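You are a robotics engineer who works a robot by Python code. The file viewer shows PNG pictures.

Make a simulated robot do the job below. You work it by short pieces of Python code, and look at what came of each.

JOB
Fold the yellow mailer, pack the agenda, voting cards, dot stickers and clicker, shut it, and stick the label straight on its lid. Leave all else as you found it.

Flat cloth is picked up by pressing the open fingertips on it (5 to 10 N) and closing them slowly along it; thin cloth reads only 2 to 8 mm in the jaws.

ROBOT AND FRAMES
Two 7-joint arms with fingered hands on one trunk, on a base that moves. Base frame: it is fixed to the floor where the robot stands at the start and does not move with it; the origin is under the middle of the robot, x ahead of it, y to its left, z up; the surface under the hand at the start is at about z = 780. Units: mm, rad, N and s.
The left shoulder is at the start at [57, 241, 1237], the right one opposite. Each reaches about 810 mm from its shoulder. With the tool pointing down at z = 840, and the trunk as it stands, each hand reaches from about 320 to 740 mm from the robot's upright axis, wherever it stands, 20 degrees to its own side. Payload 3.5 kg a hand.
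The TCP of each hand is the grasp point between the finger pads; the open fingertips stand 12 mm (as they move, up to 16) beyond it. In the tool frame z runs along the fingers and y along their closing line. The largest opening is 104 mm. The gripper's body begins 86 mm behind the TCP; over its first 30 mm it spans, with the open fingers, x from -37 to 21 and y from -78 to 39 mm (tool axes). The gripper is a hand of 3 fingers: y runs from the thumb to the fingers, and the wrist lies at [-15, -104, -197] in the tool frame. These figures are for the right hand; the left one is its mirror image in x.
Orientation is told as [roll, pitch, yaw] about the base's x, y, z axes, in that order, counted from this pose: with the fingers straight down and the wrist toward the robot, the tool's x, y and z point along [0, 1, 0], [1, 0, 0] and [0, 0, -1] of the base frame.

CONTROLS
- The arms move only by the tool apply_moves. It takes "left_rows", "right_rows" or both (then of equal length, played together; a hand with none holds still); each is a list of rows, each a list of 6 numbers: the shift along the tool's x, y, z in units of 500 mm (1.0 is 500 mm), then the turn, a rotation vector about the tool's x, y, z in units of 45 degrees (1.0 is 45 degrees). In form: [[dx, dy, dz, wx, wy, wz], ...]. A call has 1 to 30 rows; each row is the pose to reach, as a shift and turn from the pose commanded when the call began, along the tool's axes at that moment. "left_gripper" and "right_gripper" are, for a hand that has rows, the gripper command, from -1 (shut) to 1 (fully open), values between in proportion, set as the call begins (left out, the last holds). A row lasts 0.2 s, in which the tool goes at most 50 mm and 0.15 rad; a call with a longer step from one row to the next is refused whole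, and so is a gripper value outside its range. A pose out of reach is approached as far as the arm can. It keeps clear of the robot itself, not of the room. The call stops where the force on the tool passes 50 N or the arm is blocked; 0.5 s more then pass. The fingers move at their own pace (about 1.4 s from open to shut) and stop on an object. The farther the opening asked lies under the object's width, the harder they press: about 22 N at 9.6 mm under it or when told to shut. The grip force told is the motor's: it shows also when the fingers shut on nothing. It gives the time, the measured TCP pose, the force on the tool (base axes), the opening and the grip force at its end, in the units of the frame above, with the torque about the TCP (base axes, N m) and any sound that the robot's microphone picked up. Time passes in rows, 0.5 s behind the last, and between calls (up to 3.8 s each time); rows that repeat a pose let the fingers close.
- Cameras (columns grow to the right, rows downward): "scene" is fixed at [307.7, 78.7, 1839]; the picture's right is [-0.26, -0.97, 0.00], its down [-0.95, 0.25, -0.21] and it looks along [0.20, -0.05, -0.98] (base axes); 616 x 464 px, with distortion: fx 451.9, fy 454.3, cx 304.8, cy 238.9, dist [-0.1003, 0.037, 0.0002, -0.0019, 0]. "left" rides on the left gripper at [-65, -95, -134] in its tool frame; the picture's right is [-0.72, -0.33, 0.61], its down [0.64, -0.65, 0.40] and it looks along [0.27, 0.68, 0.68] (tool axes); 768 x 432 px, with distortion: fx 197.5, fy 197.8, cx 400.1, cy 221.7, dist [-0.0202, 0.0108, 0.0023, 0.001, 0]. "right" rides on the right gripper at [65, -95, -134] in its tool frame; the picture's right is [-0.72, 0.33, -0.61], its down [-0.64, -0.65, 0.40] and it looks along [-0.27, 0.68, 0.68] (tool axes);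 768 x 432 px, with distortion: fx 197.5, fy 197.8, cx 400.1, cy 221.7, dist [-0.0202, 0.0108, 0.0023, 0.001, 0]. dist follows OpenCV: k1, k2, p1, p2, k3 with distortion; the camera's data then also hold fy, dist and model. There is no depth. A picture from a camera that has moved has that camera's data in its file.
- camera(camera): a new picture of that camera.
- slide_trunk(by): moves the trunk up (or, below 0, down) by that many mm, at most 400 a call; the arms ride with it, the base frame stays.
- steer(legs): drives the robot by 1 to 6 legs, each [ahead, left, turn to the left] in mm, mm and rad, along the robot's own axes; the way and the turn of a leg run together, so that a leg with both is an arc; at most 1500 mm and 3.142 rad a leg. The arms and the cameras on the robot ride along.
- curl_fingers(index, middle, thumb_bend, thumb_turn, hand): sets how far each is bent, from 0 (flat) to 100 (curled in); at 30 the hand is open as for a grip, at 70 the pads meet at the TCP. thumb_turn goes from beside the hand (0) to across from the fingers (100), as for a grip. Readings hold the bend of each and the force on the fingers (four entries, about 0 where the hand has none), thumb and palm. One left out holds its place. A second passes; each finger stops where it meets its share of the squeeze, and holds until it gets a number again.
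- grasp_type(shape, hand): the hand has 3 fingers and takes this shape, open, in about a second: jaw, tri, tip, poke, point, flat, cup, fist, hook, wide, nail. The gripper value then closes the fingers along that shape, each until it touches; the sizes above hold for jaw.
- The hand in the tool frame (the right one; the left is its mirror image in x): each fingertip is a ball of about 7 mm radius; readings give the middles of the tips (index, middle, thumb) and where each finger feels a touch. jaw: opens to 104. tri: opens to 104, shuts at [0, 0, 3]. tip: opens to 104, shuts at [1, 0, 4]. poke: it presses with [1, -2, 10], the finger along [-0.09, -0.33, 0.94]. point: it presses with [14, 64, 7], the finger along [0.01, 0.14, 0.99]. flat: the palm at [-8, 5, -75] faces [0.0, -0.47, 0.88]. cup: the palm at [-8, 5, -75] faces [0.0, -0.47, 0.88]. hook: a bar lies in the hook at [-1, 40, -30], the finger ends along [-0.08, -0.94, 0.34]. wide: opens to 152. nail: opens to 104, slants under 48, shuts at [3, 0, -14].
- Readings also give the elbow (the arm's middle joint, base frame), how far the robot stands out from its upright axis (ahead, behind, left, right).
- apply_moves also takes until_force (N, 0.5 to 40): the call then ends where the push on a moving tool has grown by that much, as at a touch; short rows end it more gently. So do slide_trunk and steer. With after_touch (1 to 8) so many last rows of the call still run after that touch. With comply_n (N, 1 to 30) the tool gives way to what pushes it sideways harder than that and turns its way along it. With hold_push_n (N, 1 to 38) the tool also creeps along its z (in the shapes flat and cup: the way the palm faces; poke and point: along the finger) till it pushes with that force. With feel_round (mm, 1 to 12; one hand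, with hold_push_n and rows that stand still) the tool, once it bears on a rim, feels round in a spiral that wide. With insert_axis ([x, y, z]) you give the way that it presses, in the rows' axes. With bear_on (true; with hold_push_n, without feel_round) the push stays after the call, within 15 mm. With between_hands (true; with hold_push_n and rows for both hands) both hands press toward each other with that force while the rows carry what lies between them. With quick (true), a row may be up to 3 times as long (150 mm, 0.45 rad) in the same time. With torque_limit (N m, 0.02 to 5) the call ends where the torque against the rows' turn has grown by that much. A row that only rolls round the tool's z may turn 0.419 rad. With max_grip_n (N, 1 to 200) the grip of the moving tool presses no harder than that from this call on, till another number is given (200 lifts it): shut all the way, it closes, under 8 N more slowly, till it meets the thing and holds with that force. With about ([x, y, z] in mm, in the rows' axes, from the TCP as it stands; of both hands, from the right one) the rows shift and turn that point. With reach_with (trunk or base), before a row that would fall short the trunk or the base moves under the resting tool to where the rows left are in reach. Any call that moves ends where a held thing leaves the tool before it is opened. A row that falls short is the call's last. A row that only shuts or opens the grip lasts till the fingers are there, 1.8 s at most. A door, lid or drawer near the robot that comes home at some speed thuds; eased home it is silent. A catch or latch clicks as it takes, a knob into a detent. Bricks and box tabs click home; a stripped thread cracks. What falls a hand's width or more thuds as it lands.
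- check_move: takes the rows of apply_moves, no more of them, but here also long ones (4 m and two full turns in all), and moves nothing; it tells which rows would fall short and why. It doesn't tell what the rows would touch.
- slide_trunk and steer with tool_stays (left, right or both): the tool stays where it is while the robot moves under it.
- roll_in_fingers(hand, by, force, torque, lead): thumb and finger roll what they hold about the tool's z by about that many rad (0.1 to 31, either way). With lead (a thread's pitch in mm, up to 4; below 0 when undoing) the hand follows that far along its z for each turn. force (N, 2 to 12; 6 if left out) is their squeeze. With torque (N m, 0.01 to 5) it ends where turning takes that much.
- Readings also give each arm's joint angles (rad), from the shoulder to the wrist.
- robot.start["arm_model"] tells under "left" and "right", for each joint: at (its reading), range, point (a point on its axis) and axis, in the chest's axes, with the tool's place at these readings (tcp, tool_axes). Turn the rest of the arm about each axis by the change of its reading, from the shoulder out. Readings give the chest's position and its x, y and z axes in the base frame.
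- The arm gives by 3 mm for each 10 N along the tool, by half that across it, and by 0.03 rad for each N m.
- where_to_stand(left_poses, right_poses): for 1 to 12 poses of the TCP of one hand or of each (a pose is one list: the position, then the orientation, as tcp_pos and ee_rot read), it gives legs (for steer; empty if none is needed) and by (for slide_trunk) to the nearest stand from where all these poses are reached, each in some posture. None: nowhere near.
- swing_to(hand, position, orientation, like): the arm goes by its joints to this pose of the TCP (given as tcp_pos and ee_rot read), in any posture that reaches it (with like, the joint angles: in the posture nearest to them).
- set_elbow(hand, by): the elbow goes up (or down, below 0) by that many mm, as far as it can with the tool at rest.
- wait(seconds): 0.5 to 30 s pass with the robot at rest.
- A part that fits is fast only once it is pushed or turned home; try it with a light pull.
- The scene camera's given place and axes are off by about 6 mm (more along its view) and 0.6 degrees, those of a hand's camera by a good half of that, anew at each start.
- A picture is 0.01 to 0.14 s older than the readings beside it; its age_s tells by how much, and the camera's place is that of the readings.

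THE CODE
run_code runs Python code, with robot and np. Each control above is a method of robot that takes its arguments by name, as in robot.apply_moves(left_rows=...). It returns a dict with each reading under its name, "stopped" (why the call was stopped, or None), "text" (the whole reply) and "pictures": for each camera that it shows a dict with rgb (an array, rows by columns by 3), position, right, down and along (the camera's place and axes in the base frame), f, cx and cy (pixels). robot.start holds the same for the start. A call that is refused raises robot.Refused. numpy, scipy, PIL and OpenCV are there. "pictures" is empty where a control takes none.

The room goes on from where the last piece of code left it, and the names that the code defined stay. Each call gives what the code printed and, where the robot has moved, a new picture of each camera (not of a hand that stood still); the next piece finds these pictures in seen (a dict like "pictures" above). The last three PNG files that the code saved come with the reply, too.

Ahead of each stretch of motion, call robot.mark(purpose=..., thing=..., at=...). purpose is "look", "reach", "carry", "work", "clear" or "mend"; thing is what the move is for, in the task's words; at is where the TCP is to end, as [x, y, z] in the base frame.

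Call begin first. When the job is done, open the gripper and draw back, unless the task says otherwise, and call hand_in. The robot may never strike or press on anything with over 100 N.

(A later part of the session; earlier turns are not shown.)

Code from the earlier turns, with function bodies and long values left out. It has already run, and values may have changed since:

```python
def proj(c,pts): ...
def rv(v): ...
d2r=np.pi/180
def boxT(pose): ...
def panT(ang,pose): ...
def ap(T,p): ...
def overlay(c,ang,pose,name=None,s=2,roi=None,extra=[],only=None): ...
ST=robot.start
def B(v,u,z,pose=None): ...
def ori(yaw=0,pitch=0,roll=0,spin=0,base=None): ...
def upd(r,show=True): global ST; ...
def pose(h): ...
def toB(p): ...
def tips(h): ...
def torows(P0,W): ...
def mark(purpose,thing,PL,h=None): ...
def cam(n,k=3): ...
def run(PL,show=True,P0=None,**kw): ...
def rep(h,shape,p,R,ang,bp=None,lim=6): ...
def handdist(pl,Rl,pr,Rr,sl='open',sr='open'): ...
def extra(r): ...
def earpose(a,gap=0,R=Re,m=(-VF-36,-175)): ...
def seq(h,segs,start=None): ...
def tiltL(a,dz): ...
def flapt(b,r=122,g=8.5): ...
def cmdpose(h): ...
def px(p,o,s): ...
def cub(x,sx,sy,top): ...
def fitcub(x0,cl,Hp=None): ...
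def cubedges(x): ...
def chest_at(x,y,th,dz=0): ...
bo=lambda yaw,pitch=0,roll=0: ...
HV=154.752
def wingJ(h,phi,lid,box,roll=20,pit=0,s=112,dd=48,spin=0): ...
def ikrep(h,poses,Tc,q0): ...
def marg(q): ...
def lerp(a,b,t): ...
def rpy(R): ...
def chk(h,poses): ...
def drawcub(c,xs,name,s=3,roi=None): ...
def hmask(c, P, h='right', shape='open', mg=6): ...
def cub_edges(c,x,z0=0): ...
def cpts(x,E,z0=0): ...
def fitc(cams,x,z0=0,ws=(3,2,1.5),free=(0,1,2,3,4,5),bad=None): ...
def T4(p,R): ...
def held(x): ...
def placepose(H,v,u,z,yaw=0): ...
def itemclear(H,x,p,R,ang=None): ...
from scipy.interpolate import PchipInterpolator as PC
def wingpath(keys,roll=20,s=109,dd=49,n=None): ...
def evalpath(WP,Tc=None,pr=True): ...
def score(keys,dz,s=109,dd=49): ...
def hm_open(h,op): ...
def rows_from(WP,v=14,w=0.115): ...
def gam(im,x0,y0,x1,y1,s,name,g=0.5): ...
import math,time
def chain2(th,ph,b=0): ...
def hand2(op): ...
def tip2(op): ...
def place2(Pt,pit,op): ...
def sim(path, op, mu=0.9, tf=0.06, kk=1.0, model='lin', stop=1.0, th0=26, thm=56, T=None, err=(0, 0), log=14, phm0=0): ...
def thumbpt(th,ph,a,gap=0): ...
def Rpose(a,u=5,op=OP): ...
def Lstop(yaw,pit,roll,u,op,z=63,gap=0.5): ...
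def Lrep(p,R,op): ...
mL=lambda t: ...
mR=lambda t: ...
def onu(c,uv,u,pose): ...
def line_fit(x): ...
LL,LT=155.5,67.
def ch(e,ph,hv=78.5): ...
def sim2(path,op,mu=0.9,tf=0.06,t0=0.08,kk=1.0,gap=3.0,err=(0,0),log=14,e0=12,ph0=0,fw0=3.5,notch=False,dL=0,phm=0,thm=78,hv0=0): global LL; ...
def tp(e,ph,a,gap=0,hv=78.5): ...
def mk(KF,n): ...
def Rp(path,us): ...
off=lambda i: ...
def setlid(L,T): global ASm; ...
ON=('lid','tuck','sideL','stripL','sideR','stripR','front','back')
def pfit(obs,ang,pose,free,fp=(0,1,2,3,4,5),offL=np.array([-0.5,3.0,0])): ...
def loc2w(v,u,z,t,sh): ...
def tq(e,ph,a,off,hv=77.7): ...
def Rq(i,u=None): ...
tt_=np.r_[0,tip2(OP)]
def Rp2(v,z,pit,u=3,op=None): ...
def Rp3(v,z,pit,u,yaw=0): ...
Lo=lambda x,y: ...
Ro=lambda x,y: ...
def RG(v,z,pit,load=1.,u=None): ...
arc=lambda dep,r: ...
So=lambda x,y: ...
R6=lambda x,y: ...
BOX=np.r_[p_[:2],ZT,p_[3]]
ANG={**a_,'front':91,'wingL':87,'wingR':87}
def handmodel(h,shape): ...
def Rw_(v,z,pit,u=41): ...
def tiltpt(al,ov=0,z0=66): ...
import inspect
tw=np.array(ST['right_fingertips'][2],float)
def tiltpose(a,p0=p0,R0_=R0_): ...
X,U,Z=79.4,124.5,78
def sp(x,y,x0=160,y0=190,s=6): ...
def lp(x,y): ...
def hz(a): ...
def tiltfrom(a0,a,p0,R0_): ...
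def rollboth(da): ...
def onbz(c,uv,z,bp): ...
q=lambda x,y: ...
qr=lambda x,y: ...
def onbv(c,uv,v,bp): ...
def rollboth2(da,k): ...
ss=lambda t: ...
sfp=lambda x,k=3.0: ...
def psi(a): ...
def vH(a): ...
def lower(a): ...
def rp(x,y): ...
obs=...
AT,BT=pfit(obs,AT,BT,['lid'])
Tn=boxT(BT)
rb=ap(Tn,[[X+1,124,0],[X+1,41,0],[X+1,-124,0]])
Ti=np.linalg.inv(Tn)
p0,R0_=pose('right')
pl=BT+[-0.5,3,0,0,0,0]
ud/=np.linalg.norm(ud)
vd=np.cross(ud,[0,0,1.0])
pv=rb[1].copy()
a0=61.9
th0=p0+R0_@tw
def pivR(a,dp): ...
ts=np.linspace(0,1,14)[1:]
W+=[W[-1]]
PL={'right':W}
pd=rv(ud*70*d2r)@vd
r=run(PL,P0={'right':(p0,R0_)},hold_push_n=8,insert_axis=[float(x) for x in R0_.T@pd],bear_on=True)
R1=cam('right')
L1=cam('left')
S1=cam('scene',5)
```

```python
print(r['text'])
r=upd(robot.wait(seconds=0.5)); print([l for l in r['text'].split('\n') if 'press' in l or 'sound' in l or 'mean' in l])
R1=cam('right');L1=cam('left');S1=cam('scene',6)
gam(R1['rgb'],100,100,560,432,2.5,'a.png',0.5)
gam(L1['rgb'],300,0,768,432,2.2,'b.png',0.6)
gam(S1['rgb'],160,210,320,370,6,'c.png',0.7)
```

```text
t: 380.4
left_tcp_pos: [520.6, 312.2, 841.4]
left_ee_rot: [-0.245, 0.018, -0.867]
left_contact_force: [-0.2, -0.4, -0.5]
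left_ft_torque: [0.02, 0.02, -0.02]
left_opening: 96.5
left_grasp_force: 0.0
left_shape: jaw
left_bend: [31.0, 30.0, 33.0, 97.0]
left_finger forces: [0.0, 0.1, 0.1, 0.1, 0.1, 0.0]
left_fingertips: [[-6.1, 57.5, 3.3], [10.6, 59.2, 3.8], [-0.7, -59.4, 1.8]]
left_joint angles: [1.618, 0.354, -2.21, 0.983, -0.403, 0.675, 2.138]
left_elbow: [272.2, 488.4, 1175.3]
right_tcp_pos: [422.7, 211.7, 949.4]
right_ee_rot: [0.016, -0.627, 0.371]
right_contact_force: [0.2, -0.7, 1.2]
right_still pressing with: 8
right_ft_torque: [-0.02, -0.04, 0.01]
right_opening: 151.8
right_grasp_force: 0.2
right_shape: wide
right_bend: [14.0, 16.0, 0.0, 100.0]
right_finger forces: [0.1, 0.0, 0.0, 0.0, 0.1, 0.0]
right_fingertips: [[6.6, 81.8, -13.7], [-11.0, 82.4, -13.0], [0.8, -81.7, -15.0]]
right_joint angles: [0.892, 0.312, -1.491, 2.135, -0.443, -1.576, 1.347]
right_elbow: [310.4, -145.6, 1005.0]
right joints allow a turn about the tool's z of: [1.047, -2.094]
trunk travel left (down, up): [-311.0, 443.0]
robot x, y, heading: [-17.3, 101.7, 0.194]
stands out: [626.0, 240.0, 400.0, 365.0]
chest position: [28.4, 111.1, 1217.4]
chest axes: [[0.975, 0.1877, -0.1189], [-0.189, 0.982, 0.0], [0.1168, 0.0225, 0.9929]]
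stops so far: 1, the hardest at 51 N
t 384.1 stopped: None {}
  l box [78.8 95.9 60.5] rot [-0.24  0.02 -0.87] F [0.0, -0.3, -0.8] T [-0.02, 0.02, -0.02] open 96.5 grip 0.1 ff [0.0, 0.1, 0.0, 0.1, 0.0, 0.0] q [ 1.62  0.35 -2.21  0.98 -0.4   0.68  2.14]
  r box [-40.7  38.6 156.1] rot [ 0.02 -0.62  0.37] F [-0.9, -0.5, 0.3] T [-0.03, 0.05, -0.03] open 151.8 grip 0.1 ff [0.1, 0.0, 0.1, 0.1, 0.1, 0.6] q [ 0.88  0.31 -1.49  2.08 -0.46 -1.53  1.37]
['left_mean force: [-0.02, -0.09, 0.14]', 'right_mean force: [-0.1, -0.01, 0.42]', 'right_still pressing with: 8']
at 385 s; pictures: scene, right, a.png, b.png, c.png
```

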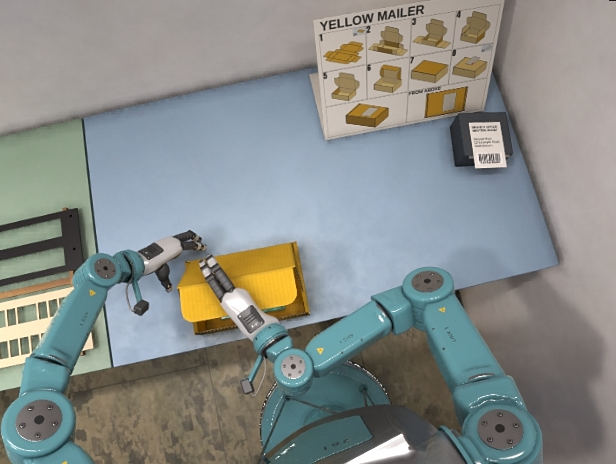

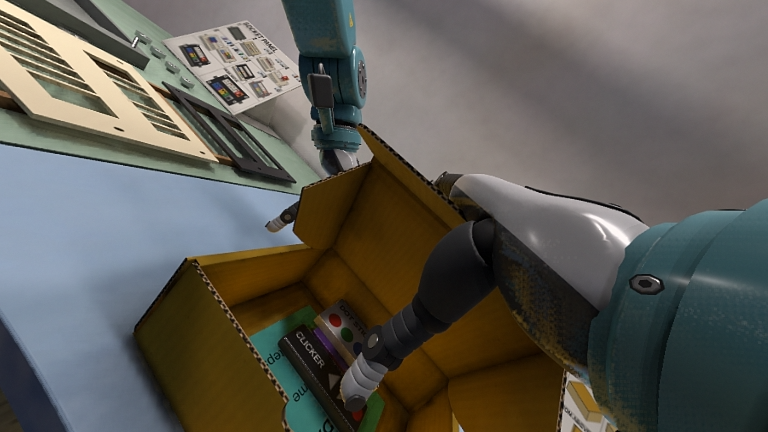

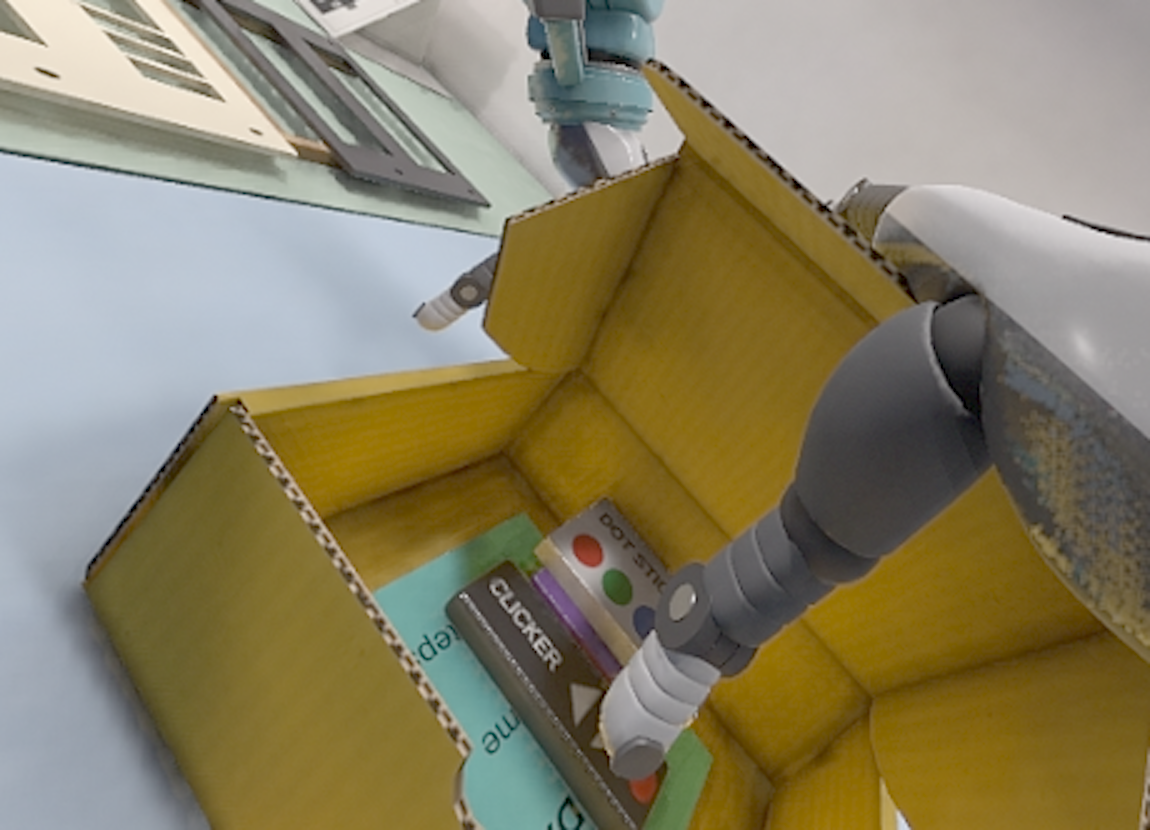

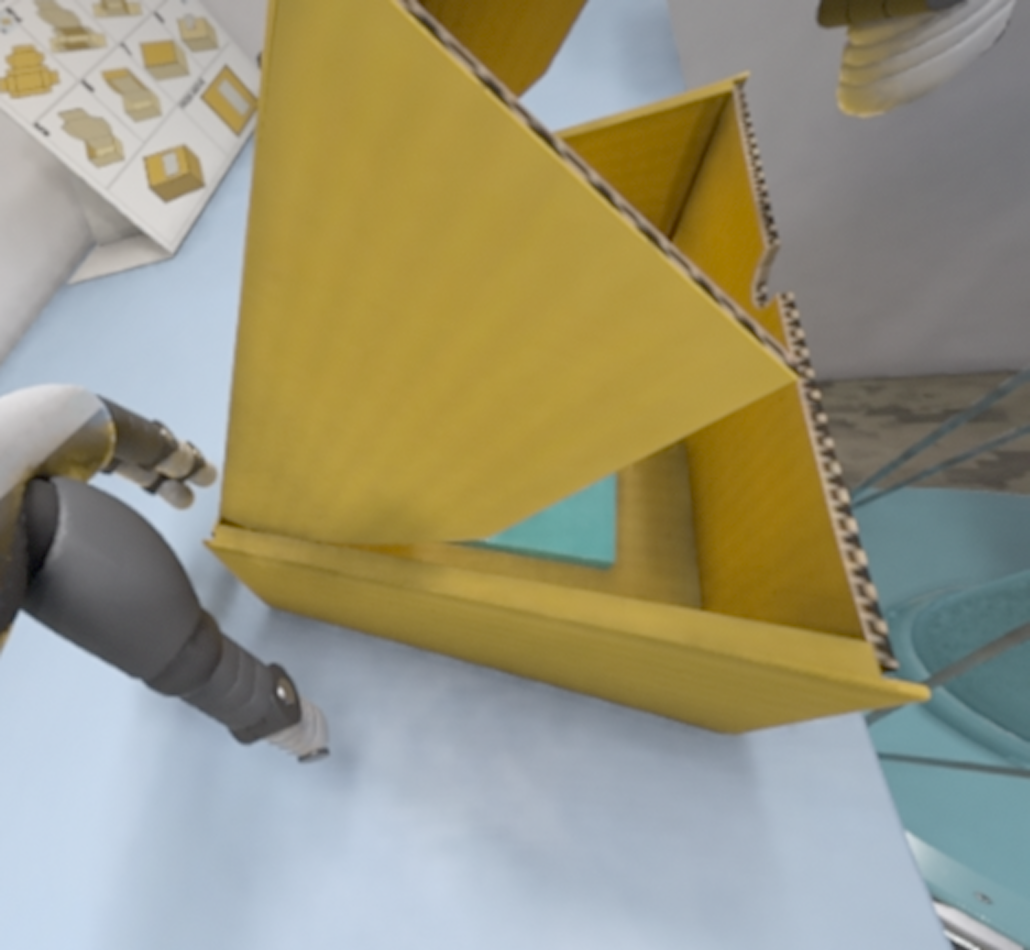

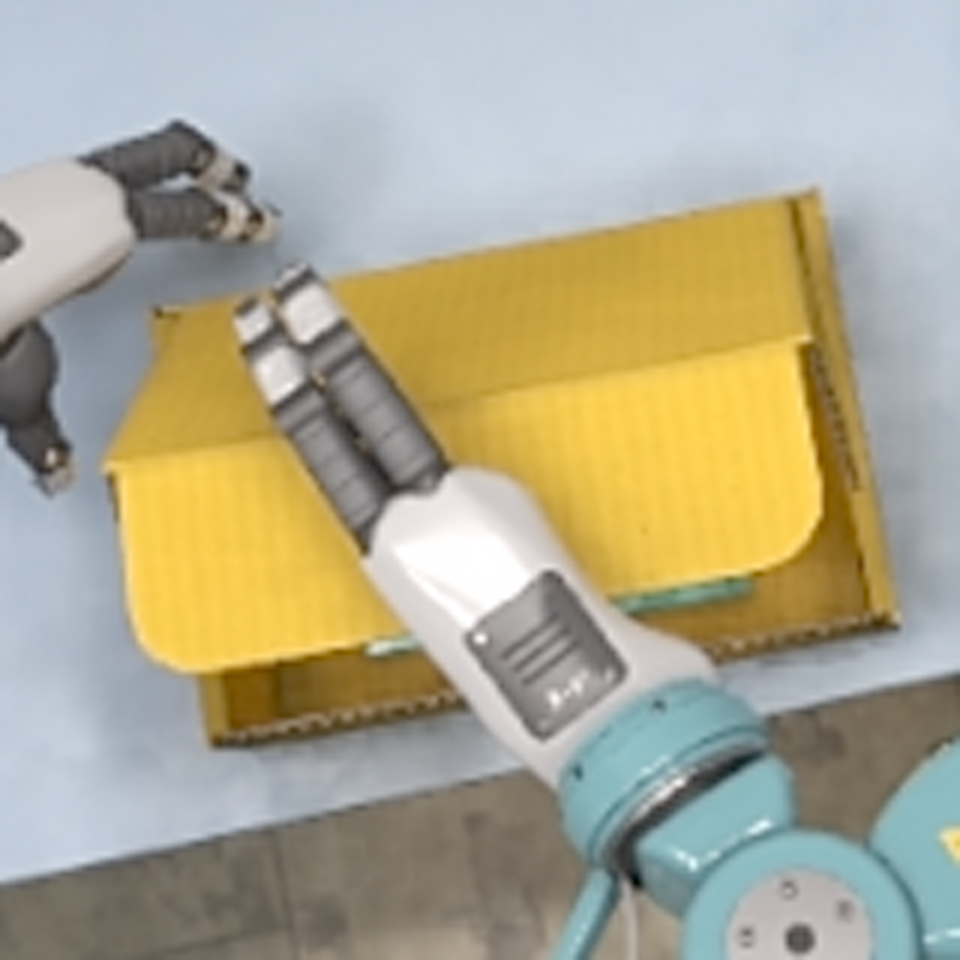

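```python
BOX_old=BOX.copy(); ANG_old=dict(ANG)
s2=lambda x,y: sp(x,y,160,210)
obs=[(S1,'floor',[X+1,-U,Z],s2(819,185)),(S1,'floor',[X+1,U,Z],s2(151,307)),
(S1,'floor',[-X-1,-U,Z],s2(903,628)),(S1,'floor',[-X-1,U,Z],s2(209,751)),
(S1,'lid',[310.3,-112,0],s2(811,340)),(S1,'lid',[310.3,112,0],s2(103,467)),
(L1,'floor',[X+1,U,0],lp(272,607)),(L1,'floor',[X+1,U,Z],lp(205,542)),(L1,'floor',[-X-1,U,0],lp(735,733)),(L1,'floor',[-X-1,U,Z],lp(931,694)),(L1,'floor',[-X-1,-U,Z],lp(749,72)),
(R1,'floor',[-X-1,U,Z],rp(216,396)),(R1,'floor',[-X-1,U,0],rp(83,584)),(R1,'lid',[310.3,112,0],rp(680,152)),(R1,'lid',[HV,112,1.5],rp(580,370)),(R1,'lid',[HV,-112,1.5],rp(872,697)),(R1,'floor',[78,112,3],rp(503,453)),(R1,'floor',[78,-112,3],rp(772,782))]
a,p=pfit(obs,{**ANG,'lid':35},np.r_[440,170,780.8,-0.08],['lid','back'],fp=(0,1,3))
AN=a; BN=p[:4]
def tuckfit(c,ptsuv,ang,bp):
    # tuck's free edge: best angle
    best=[]
    for t in np.arange(30,120,0.5):
        Ts=panT({**ang,'tuck':t},bp); E=ap(Ts['tuck'],np.c_[np.full(200,377.2),np.linspace(-90,90,200),np.zeros(200)]); uv=proj(c,E)
        best.append((np.mean([np.linalg.norm(uv-(np.array(q)-0.5),axis=1).min() for q in ptsuv]),t))
    return min(best)
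print(tuckfit(S1,[s2(250,666),s2(350,648),s2(650,592),s2(730,578)],AN,BN),tuckfit(R1,[rp(720,115),rp(800,190),rp(880,265)],AN,BN))
```

```text
[439.405 188.896 780.8    -0.081   0.      0.   ] {'lid': 28.7, 'back': 90.3} res [0.3 0.6 1.2 0.2 0.7 1.5 2.1 1.7 4.8 2.5 1.9 1.6 4.4 5.8 2.  1.5 2.7 0.7]
(np.float64(0.09655674937130013), np.float64(77.0)) (np.float64(0.7967298983136524), np.float64(55.5))
at 385 s; pictures: none, as the robot has not moved
```

```python
AN['tuck']=56
overlay(L1,AN,BN+[-0.5,3,0,0],'a.png',2,(300,0,768,432),only=ON)
overlay(R1,AN,BN,'b.png',2.4,(100,100,560,432),only=ON)
overlay(S1,AN,BN,'c.png',6,(160,210,320,370),only=ON)
print(rep('right','wide',*pose('right'),AN,BN,30))
print(rep('left',98,*pose('left'),AN,BN+[-0.5,3,0,0],30))
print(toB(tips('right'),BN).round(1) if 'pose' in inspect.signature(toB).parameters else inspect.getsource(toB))
```

```text
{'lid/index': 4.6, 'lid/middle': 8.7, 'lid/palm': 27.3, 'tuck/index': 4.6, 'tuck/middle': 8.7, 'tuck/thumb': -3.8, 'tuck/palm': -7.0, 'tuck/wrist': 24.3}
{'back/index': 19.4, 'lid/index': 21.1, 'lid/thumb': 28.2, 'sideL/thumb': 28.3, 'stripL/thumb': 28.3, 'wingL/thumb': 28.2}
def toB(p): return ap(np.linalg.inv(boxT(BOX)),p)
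at 385 s; pictures: a.png, b.png, c.png
```

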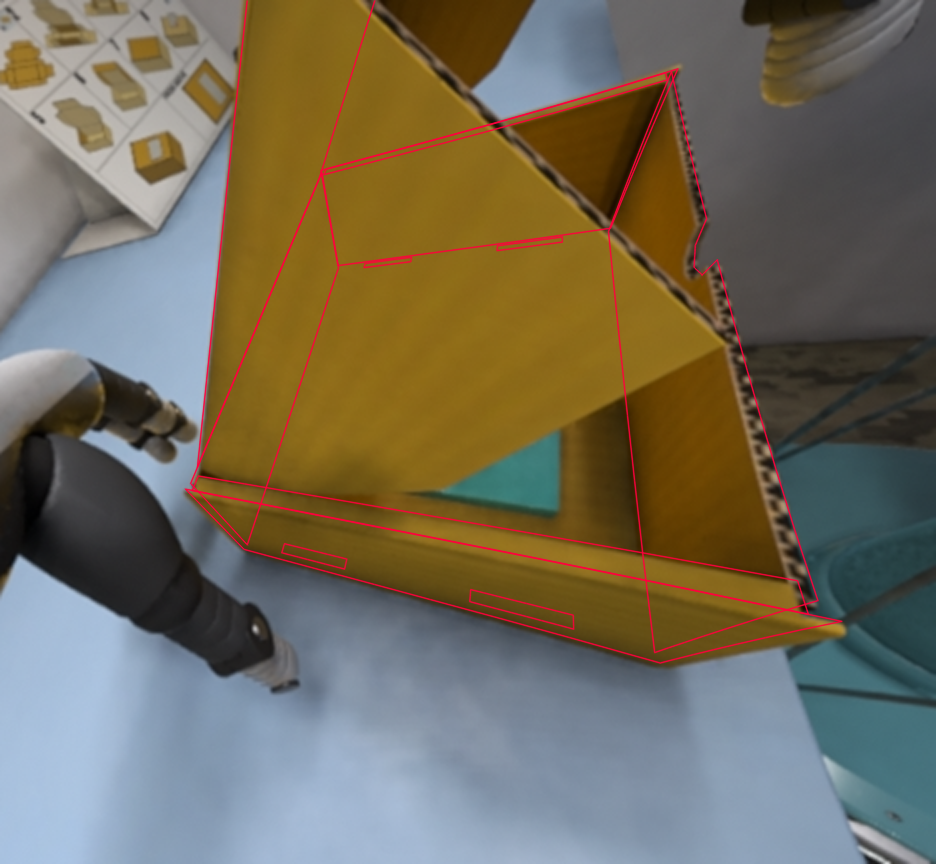

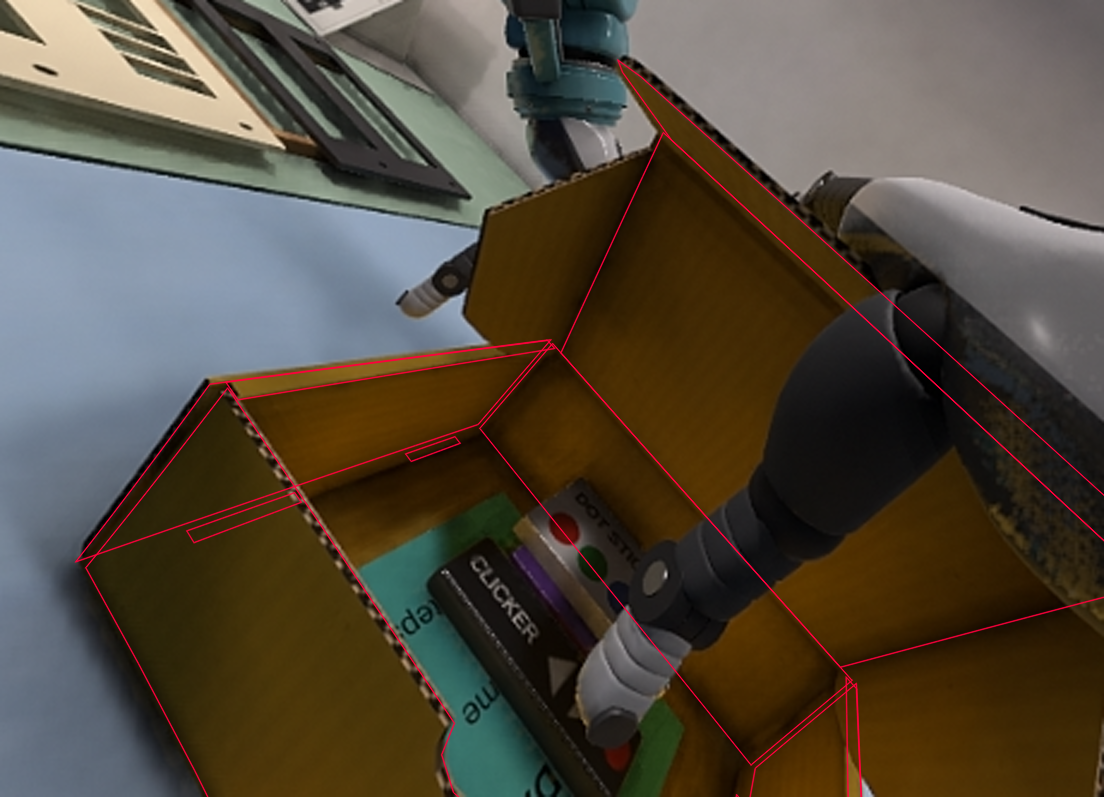

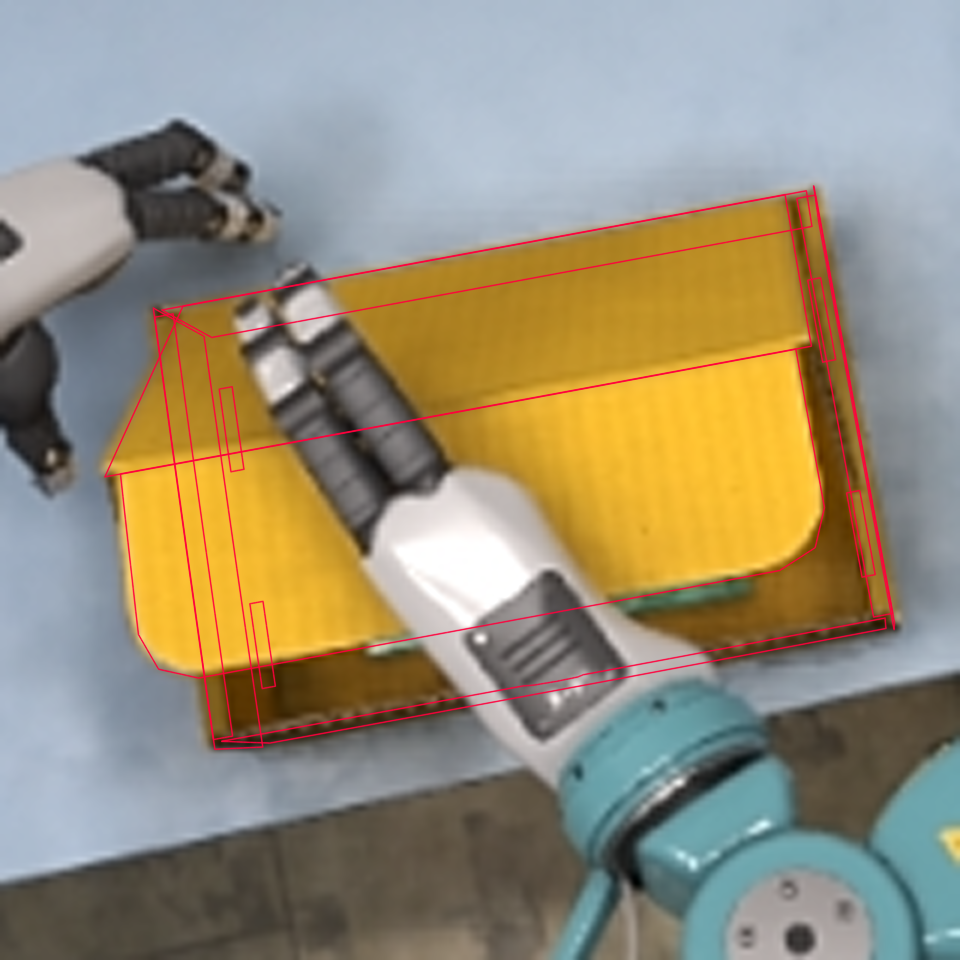

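```python
BOX=np.array(BN,float); ANG=dict(AN)
print(toB(tips('right')).round(1),toB(pose('right')[0]).round(1),toB(tips('left')).round(1))
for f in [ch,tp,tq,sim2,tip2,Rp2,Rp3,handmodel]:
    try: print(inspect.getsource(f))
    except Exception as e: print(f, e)
print(tt_); print(type(RG),type(PC)); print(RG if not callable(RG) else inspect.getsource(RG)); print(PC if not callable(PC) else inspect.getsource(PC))
```

```text
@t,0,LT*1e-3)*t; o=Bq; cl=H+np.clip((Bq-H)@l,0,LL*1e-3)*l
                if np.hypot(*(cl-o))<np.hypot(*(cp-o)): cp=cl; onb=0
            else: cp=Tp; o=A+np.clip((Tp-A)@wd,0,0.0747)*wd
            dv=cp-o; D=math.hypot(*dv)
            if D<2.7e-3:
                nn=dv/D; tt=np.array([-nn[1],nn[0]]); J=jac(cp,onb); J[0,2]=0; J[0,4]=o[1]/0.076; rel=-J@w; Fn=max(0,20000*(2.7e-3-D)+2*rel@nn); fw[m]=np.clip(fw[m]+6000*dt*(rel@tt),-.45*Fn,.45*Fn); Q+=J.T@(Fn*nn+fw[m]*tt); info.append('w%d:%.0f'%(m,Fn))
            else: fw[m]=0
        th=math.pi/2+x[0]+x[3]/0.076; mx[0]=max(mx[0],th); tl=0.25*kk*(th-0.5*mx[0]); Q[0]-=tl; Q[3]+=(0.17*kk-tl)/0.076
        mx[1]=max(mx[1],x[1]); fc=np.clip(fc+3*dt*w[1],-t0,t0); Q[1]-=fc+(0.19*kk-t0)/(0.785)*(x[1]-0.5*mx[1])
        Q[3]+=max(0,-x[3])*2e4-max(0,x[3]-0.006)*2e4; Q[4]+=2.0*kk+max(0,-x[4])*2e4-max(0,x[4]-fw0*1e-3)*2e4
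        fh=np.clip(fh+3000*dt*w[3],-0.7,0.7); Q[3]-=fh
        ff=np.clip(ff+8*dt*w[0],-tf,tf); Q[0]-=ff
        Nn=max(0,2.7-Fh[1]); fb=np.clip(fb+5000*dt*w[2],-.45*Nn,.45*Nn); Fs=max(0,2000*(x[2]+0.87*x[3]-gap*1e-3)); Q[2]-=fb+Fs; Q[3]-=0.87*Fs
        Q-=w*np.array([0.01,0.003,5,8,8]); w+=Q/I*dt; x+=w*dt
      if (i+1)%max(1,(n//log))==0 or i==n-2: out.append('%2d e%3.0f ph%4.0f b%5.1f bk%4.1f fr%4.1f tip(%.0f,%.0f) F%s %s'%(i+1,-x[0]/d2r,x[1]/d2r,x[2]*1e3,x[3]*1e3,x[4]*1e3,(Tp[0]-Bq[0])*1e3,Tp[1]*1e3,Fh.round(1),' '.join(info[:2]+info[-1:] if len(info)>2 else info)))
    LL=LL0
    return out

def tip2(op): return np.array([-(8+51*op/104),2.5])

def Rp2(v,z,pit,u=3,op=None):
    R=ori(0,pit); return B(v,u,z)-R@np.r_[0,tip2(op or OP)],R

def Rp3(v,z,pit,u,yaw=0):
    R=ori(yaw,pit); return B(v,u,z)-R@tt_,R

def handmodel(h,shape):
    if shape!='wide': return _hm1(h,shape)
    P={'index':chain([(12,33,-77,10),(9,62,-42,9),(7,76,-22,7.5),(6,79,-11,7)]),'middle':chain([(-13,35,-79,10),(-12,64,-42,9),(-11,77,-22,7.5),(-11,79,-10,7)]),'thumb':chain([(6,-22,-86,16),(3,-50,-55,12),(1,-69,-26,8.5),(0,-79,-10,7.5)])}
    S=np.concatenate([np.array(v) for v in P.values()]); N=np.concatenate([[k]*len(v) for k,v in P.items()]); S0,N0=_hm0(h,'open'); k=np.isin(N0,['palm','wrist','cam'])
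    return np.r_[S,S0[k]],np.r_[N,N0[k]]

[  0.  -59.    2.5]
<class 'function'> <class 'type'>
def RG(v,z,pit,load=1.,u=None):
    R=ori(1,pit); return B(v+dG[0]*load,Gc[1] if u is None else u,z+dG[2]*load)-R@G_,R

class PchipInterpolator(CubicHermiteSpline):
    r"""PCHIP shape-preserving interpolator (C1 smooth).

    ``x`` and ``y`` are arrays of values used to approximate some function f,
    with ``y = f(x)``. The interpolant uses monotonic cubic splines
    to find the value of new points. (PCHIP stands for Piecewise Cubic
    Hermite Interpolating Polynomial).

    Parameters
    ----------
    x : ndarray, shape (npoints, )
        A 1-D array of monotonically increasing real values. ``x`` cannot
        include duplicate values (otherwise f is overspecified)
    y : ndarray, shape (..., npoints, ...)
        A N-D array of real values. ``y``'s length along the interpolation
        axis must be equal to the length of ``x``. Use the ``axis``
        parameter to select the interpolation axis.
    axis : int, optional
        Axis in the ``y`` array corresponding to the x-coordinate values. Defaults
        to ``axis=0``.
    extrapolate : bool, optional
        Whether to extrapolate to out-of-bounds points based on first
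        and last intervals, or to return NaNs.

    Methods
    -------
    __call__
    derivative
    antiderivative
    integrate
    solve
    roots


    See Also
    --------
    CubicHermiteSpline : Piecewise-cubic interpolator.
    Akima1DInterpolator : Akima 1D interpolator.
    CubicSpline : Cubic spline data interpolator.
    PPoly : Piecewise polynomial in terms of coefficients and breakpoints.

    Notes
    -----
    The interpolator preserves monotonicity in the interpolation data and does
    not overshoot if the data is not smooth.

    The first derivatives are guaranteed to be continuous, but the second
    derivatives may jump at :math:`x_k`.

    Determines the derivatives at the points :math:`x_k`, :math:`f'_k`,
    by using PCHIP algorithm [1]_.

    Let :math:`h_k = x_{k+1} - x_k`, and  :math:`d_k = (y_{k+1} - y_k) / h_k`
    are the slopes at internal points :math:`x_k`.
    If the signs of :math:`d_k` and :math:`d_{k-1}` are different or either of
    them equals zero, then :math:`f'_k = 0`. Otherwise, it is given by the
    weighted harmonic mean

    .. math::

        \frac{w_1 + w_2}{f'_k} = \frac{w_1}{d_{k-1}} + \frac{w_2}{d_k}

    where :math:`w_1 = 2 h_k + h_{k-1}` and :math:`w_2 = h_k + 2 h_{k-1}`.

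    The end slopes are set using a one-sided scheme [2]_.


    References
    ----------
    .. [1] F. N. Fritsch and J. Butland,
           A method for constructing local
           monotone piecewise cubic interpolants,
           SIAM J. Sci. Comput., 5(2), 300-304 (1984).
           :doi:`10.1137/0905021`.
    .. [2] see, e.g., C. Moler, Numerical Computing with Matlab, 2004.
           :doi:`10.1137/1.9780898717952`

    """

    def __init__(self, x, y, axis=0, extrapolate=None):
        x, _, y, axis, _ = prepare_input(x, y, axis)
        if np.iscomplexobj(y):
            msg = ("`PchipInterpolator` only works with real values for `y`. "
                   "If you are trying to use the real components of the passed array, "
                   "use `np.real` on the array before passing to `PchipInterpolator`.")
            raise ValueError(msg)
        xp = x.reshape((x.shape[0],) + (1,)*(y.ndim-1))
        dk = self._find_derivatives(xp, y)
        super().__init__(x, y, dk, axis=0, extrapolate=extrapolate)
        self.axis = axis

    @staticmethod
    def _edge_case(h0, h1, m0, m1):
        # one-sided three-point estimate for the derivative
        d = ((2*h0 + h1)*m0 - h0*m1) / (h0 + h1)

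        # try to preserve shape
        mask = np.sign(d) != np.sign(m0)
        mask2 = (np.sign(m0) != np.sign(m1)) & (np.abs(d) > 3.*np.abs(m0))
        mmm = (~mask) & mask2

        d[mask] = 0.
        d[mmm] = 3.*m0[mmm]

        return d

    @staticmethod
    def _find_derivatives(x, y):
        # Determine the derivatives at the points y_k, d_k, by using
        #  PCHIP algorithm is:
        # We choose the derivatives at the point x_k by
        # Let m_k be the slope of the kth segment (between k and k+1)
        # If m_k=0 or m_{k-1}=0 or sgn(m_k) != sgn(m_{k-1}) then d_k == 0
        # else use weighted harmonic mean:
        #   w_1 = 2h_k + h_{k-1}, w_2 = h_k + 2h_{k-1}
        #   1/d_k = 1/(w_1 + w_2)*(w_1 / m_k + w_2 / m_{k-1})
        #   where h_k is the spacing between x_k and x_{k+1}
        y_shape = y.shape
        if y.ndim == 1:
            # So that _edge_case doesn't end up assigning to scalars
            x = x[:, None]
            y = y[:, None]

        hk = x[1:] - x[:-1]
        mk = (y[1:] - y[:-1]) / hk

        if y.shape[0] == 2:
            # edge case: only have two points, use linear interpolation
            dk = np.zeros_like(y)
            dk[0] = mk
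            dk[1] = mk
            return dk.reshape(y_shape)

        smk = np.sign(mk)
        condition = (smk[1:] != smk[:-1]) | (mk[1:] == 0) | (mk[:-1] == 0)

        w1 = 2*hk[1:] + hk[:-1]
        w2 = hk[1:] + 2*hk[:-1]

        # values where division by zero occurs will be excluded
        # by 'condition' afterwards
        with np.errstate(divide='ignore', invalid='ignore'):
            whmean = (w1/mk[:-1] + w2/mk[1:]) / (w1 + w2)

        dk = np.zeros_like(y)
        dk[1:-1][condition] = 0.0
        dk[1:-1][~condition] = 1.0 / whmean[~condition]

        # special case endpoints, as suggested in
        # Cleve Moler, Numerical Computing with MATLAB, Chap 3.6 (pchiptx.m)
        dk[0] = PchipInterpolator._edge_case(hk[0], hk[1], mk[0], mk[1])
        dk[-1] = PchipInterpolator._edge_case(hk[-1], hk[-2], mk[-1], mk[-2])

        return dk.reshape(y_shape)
at 385 s; pictures: none, as the robot has not moved
```

```python
print(toB(tips('right')).round(1),toB(pose('right')[0]).round(1),toB(tips('left')).round(1))
```

```text
[[ 38.1  56.8 215.2]
 [ 46.8  41.5 214.7]
 [-79.3  -6.6 120.5]] [-11.5  25.7 156.1] [[106.7  83.9  57.7]
 [119.3  94.2  53.2]
 [ 28.1 170.6  60. ]]
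at 385 s; pictures: none, as the robot has not moved
```

```python
print(LL,LT)
S_,N_=hand2(55); print(np.c_[S_.round(1)][::1].tolist()); print(list(N_))
```

```text
155.5 67.0
[[35.0, -79.0, 10.0], [37.5, -69.7, 9.8], [40.0, -60.4, 9.6], [42.5, -51.2, 9.4], [45.0, -41.9, 9.2], [47.5, -32.6, 9.0], [45.1, -20.3, 8.2], [42.6, -8.1, 7.5], [34.5, 4.0, 7.0], [-22.0, -86.0, 16.0], [-25.3, -76.6, 15.0], [-28.6, -67.3, 14.0], [-31.8, -57.9, 13.0], [-35.1, -48.6, 12.0], [-35.3, -37.1, 10.8], [-35.6, -25.6, 9.7], [-35.8, -14.1, 8.5], [-35.0, 2.5, 7.5], [24.0, -82.0, 13.0], [10.2, -88.2, 14.2], [-3.6, -94.4, 15.4], [-17.4, -100.6, 16.6], [-31.2, -106.8, 17.8], [-45.0, -113.0, 19.0], [24.0, -82.0, 13.0], [10.2, -88.2, 14.2], [-3.6, -94.4, 15.4], [-17.4, -100.6, 16.6], [-31.2, -106.8, 17.8], [-45.0, -113.0, 19.0]]
[np.str_('middle'), np.str_('middle'), np.str_('middle'), np.str_('middle'), np.str_('middle'), np.str_('middle'), np.str_('middle'), np.str_('middle'), np.str_('middle'), np.str_('thumb'), np.str_('thumb'), np.str_('thumb'), np.str_('thumb'), np.str_('thumb'), np.str_('thumb'), np.str_('thumb'), np.str_('thumb'), np.str_('thumb'), np.str_('palm'), np.str_('palm'), np.str_('palm'), np.str_('palm'), np.str_('palm'), np.str_('palm'), np.str_('palm'), np.str_('palm'), np.str_('palm'), np.str_('palm'), np.str_('palm'), np.str_('palm')]
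at 385 s; pictures: none, as the robot has not moved
```

```python
from scipy.optimize import brentq
def spheres2(T,pit,op):
    S,N=hand2(op); q=S[:,:2]-tip2(op); c,s=math.cos(pit*d2r),math.sin(pit*d2r)
    return np.c_[T[0]+c*q[:,0]+s*q[:,1],T[1]+s*q[:,0]-c*q[:,1]],S[:,2],N
def segd(P,A,Bq):
    dd=Bq-A; t=np.clip((P-A)@dd/(dd@dd),0,1); return np.linalg.norm(P-A-t[:,None]*dd,axis=1)
def clr2(T,pit,op,e,ph,hv=79.4):
    P,r_,N=spheres2(T,pit,op); H,C,Tp,l,t,nl,nt=ch(e,ph,hv); m=N=='middle'; th=np.nonzero(N=='thumb')[0]
    fl=((P[m]-H)@nl-r_[m]-1.5); onl=((P[m]-H)@l<LL); fl=np.where(onl,fl,segd(P[m],C,Tp)-r_[m]-1.5).min()
    sh=(np.minimum(segd(P[th[:-1]],C,Tp),segd(P[th[:-1]],H,C))-r_[th[:-1]]-1.5).min()
    wl=(segd(P[th],np.array([-79.4,0]),np.array([-79.4,77.8]))-r_[th]-1.5).min()
    return fl,sh,wl
def fpitch(T,op,e,ph,g=0): return brentq(lambda p:clr2(T,p,op,e,ph)[0]-g,-60,85)
for op in (45,55,65):
    print('op',op)
    for e,ph,a in [(61,55,48),(58,75,48),(52,100,48),(42,115,48),(30,118,48),(20,118,48),(20,105,48)]:
        T=tp(e,ph,a,hv=79.4); p_=fpitch(T,op,e,ph); print('  ',e,ph,T.round(0),round(p_),np.round(clr2(T,p_,op,e,ph),1),'tip',ch(e,ph,79.4)[2].round(0))
```

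```text
op 45
   61 55 [-43. 225.] -14 [  0.   15.2 142.7] tip [-63. 219.]
   58 75 [-51. 202.] 5 [  0.   15.2 117.8] tip [-67. 188.]
   52 100 [-55. 168.] 23 [ 0.  14.7 84.5] tip [-61. 148.]
   42 115 [-58. 136.] 28 [-0.  12.4 53. ] tip [-56. 115.]
   30 118 [-66. 106.] 39 [ 0.  11.6 22. ] tip [-58.  86.]
   20 118 [-69.  80.] 49 [ 0.  11.6  1.2] tip [-57.  62.]
   20 105 [-79.  82.] 55 [ 0.  14.3 -5.2] tip [-73.  62.]
op 55
   61 55 [-43. 225.] -22 [  0.   14.8 142.8] tip [-63. 219.]
   58 75 [-51. 202.] -8 [  0.   14.  117.9] tip [-67. 188.]
   52 100 [-55. 168.] 5 [ 0.  11.2 84.6] tip [-61. 148.]
   42 115 [-58. 136.] 12 [ 0.   7.5 53. ] tip [-56. 115.]
   30 118 [-66. 106.] 23 [-0.   6.5 22.1] tip [-58.  86.]
   20 118 [-69.  80.] 33 [0.  6.5 2. ] tip [-57.  62.]
   20 105 [-79.  82.] 36 [-0.  10.2 -5.2] tip [-73.  62.]
op 65
   61 55 [-43. 225.] -27 [ -0.   13.7 142.9] tip [-63. 219.]
   58 75 [-51. 202.] -15 [  0.  12. 118.] tip [-67. 188.]
   52 100 [-55. 168.] -5 [ 0.   7.6 84.7] tip [-61. 148.]
   42 115 [-58. 136.] 4 [ 0.   3.2 53.1] tip [-56. 115.]
   30 118 [-66. 106.] 15 [-0.   2.1 22.1] tip [-58.  86.]
   20 118 [-69.  80.] 25 [-0.   2.1  2. ] tip [-57.  62.]
   20 105 [-79.  82.] 27 [-0.   6.3 -5.1] tip [-73.  62.]
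at 385 s; pictures: none, as the robot has not moved
```

```python
OP=55
def tuckpath(op=55,a=44,phx=120):
    K=[(61,55,a,8),(60,57,a,0),(52,70,a,0),(44,90,a,0),(37,108,a,0),(32,phx,a,0),(27,phx+1,a,0),(23,phx,a-1,0)]
    out=[]
    for e,ph,a_,g in K:
        T=tp(e,ph,a_,g,hv=79.4); out.append([T[0],T[1],max(0,fpitch(T,op,e,ph,0.5))])
    # closing: thumb stays above the wall and retreats, fingers drive the lid
    for e,T in [(17,(-70,89)),(12,(-80,89)),(7,(-89,89)),(2,(-91,88)),(-1.5,(-91,86))]:
        out.append([T[0],T[1],fpitch(np.array(T,float),op,e,100,0)])
    return np.array(out)
KP=tuckpath(); print(KP.round(1))
def dens(KP,step=4.):
    s=np.r_[0,np.cumsum(np.maximum(np.linalg.norm(np.diff(KP[:,:2],axis=0),axis=1),1.2*np.abs(np.diff(KP[:,2]))))]
    t=np.linspace(0,s[-1],int(s[-1]/step)+1); return PC(s,KP)(t)
pth=dens(KP,4.5); print(len(pth))
import time; t0=time.time()
for l in sim2(np.r_[pth,[pth[-1]]*3],55,mu=0.55,tf=0.13,kk=1.0,gap=1,e0=61,ph0=55,phm=100,thm=90,fw0=0.5,log=22): print(l)
print(time.time()-t0)
```

```text
[[-38.  232.6   0. ]
 [-41.8 221.1   0. ]
 [-60.8 192.6   0. ]
 [-69.2 157.8   6.9]
 [-67.2 130.3  14.6]
 [-62.6 114.2  16.9]
 [-64.7 101.6  21.6]
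 [-67.   92.5  24.9]
 [-70.   89.   18.6]
 [-80.   89.   13.4]
 [-89.   89.    7.2]
 [-91.   88.    0.8]
 [-91.   86.   -2.6]]
42
 2 e 61 ph  55 b -4.3 bk 6.1 fr 0.6 tip(21,217) F[ 0.1 -0.3] tT45
 4 e 58 ph  56 b -4.2 bk 6.1 fr 0.6 tip(14,209) F[ 0.9 -1.7] tT42
 6 e 54 ph  56 b -4.2 bk 6.1 fr 0.6 tip(7,200) F[ 1.2 -2. ] tT40
 8 e 51 ph  56 b -4.2 bk 6.1 fr 0.6 tip(1,191) F[ 1.5 -2.2] tT39
10 e 49 ph  58 b -4.1 bk 6.1 fr 0.6 tip(-4,182) F[ 1.8 -2.4] tT37
12 e 47 ph  63 b -4.1 bk 6.1 fr 0.6 tip(-7,170) F[ 2.1 -2.6] tT36
14 e 44 ph  68 b -4.0 bk 6.2 fr 0.6 tip(-8,158) F[ 2.5 -2.7] tT36
16 e 42 ph  73 b -4.0 bk 6.2 fr 0.6 tip(-8,145) F[ 2.9 -2.8] tT35
18 e 40 ph  79 b -3.9 bk 6.2 fr 0.6 tip(-6,133) F[ 3.4 -3. ] tT34
20 e 38 ph  86 b -3.7 bk 6.2 fr 0.6 tip(-3,120) F[ 3.9 -3.2] tT33
22 e 35 ph  93 b -3.4 bk 6.2 fr 0.6 tip(2,108) F[ 4.6 -3.3] tT33
24 e 32 ph  99 b -3.1 bk 6.2 fr 0.6 tip(7,97) F[ 5.3 -3.4] tT32
26 e 30 ph 108 b -2.8 bk 6.2 fr 0.6 tip(16,87) F[ 6.  -3.5] tT32
28 e 27 ph 115 b -2.4 bk 6.2 fr 0.6 tip(23,78) F[ 6.7 -3.5] tT32
30 e 23 ph 115 b -2.2 bk 6.2 fr 0.6 tip(24,69) F[ 7.  -3.2] tT32
32 e 19 ph 115 b -2.2 bk 6.1 fr 0.6 tip(25,60) F[ 6.6 -2.8] tT31
34 e 19 ph 113 b -2.7 bk 6.0 fr 0.6 tip(22,58) F[ 2.9 -3.2] mL92 tT35
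36 e 15 ph 106 b -3.0 bk 3.9 fr 0.6 tip(13,50) F[-1.4 -3. ] mL94 tT27
38 e  9 ph  98 b -3.2 bk-0.0 fr 0.6 tip(3,34) F[-1.8 -2.2] mL96 w1:0
40 e  4 ph  94 b -3.2 bk-0.1 fr 0.6 tip(3,18) F[-2.  -3.1] mL97 w1:0
42 e -0 ph  90 b -3.1 bk-0.1 fr 0.6 tip(4,8) F[-1.6 -3.2] mL96
44 e -0 ph  90 b -3.1 bk-0.1 fr 0.6 tip(4,8) F[-1.6 -3.2] mL96
6.019993305206299
at 385 s; pictures: none, as the robot has not moved
```

```python
def tuckpath(op=55,phx=120):
    K=[(61,55,52,8),(60,57,52,0),(52,68,50,0),(44,88,48,0),(37,107,46,0),(32,phx,44,0),(27,phx+1,44,0),(23,phx,43,0)]
    out=[]
    for e,ph,a_,g in K:
        T=tp(e,ph,a_,g,hv=79.4); out.append([T[0],T[1],max(0,fpitch(T,op,e,ph,0.))])
    for e,T in [(16,(-69,89)),(11,(-79,89)),(6,(-89,89)),(2,(-91,88)),(-1.5,(-91,86))]:
        out.append([T[0],T[1],fpitch(np.array(T,float),op,e,100,0)])
    return np.array(out)
KP=tuckpath(); print(KP.round(1)); pth=dens(KP,5.5); pth=np.r_[pth,[pth[-1]]*2]
import re
def brief2(o):
    rows=[]
    for l in o:
        m=re.search(r'e *(-?\d+) ph *(-?\d+).*tip\((-?\d+),(-?\d+)\) F\[ *(-?[\d.]+) +(-?[\d.]+) *\] ?(.*)',l); rows.append([float(x) for x in m.groups()[:6]]+[m.group(7)])
    ent=next((r_ for r_ in rows if r_[3]<80),rows[-1]); amax=max([int(x) for r_ in rows for x in re.findall(r'tT(\d+)',r_[6])] or [0])
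    return 'entry e%d ph%d off%d %s | end e%d ph%d off%d | Fmax %.1f,%.1f amax %d'%(ent[0],ent[1],ent[2],ent[6],rows[-1][0],rows[-1][1],rows[-1][2],max(r_[4] for r_ in rows),min(r_[5] for r_ in rows),amax)
base=dict(mu=0.55,tf=0.13,kk=1.0,gap=3,e0=61,ph0=55,phm=100,thm=90,fw0=0.5,log=100,t0=0.03)
for var in [{},dict(mu=0.35),dict(mu=1.0),dict(kk=1.6),dict(kk=1.6,tf=0.04),dict(kk=1.6,tf=0.04,mu=0.35),dict(tf=0.3),dict(tf=0.3,mu=0.35),dict(err=(-5,0)),dict(err=(5,0)),dict(err=(0,4)),dict(err=(0,-4)),dict(gap=10)]:
    print(var,brief2(sim2(pth,55,**{**base,**var})))
```

```text
[[-46.  233.4   0. ]
 [-49.8 221.5   0. ]
 [-66.8 192.5   0. ]
 [-73.  156.4  11.2]
 [-68.6 128.8  16.6]
 [-62.6 114.2  16.3]
 [-64.7 101.6  21. ]
 [-67.   92.5  24.3]
 [-69.   89.   16.9]
 [-79.   89.   11.7]
 [-89.   89.    5.7]
 [-91.   88.    0.8]
 [-91.   86.   -2.6]]
{} entry e25 ph111 off19 mL96 tT45 | end e0 ph88 off3 | Fmax 5.9,-5.9 amax 54
{'mu': 0.35} entry e27 ph111 off19 mL96 tT43 | end e0 ph85 off3 | Fmax 4.8,-5.0 amax 54
{'mu': 1.0} entry e25 ph110 off18 mL96 tT45 | end e0 ph88 off3 | Fmax 7.0,-7.4 amax 54
{'kk': 1.6} entry e26 ph106 off13 mL97 tT42 | end e0 ph85 off3 | Fmax 8.2,-7.6 amax 53
{'kk': 1.6, 'tf': 0.04} entry e26 ph104 off11 tT31 | end e0 ph85 off3 | Fmax 10.6,-4.4 amax 46
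{'kk': 1.6, 'tf': 0.04, 'mu': 0.35} entry e15 ph54 off-38 tL155 | end e3 ph49 off-43 | Fmax 4.6,-11.6 amax 46
{'tf': 0.3} entry e26 ph111 off19 mL96 tT46 | end e0 ph90 off3 | Fmax 5.9,-7.8 amax 54
{'tf': 0.3, 'mu': 0.35} entry e26 ph111 off19 mL96 tT46 | end e0 ph89 off3 | Fmax 4.4,-6.9 amax 58
{'err': (-5, 0)} entry e25 ph105 off12 mL100 tT45 | end e0 ph86 off3 | Fmax 5.8,-5.2 amax 59
{'err': (5, 0)} entry e26 ph118 off28 tT41 | end e0 ph88 off3 | Fmax 5.9,-5.8 amax 50
{'err': (0, 4)} entry e26 ph110 off18 mL98 tT46 | end e2 ph90 off3 | Fmax 5.4,-5.7 amax 56
{'err': (0, -4)} entry e26 ph112 off20 mL94 tT44 | end e-3 ph87 off3 | Fmax 6.2,-6.0 amax 53
{'gap': 10} entry e25 ph103 off9 mL102 tT44 | end e0 ph85 off3 | Fmax 5.2,-4.9 amax 57
at 385 s; pictures: none, as the robot has not moved
```

```python
def Lback(v,u,z,yaw=-87.4,roll=-12):
    R=ori(yaw,0,roll); return B(v,u,z)-R@np.array([-6.3,59,3.]),R
def Rt(v,z,pit,u=20,yaw=0,op=55):
    R=ori(yaw,pit); return B(v,u,z)-R@np.r_[0,tip2(op)],R
offB=np.array([-0.5,3,0,0])
LB=Lback(88.5,-8,57)
print('L',toB(LB[0]).round(1),rep('left',100,*LB,ANG,BOX+offB,15))
print(robot.check_move(left_rows=torows(pose('left'),[Lback(112,40,60,-75),LB]))['text'][:200])
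for yaw in (0,10,20):
    W=[Rt(*k,yaw=yaw) for k in KP]
    t=robot.check_move(right_rows=torows(pose('right'),[Rt(-100,200,20,0,20)]+W))['text']; print(yaw,t.split('\n')[0][:250])
print([handdist(*LB,*Rt(*k),100,55) for k in KP[[0,3,7,12]]])
```

```text
L [92.6 51.2 58.6] {'back/index': 2.3, 'back/thumb': 2.7, 'lid/index': 5.0, 'lid/thumb': 5.1, 'beL/thumb': 10.0, 'sideL/thumb': 11.9, 'inL/thumb': 9.3, 'wingL/thumb': 13.0}
left hand would fall short: row 1, 2 (row 1: the arm is stretched; short by 18.0 mm and 0.209 rad; the last pose is in reach with the trunk moved by -200.0 mm; with reach_with the robot looks for a pl
0 every row is in reach
10 every row is in reach
20 every row is in reach
[(97.4, np.str_('palm'), np.str_('index')), (90.2, np.str_('index'), np.str_('middle')), (81.0, np.str_('index'), np.str_('middle')), (84.1, np.str_('index'), np.str_('middle'))]
at 388 s; pictures: scene
```

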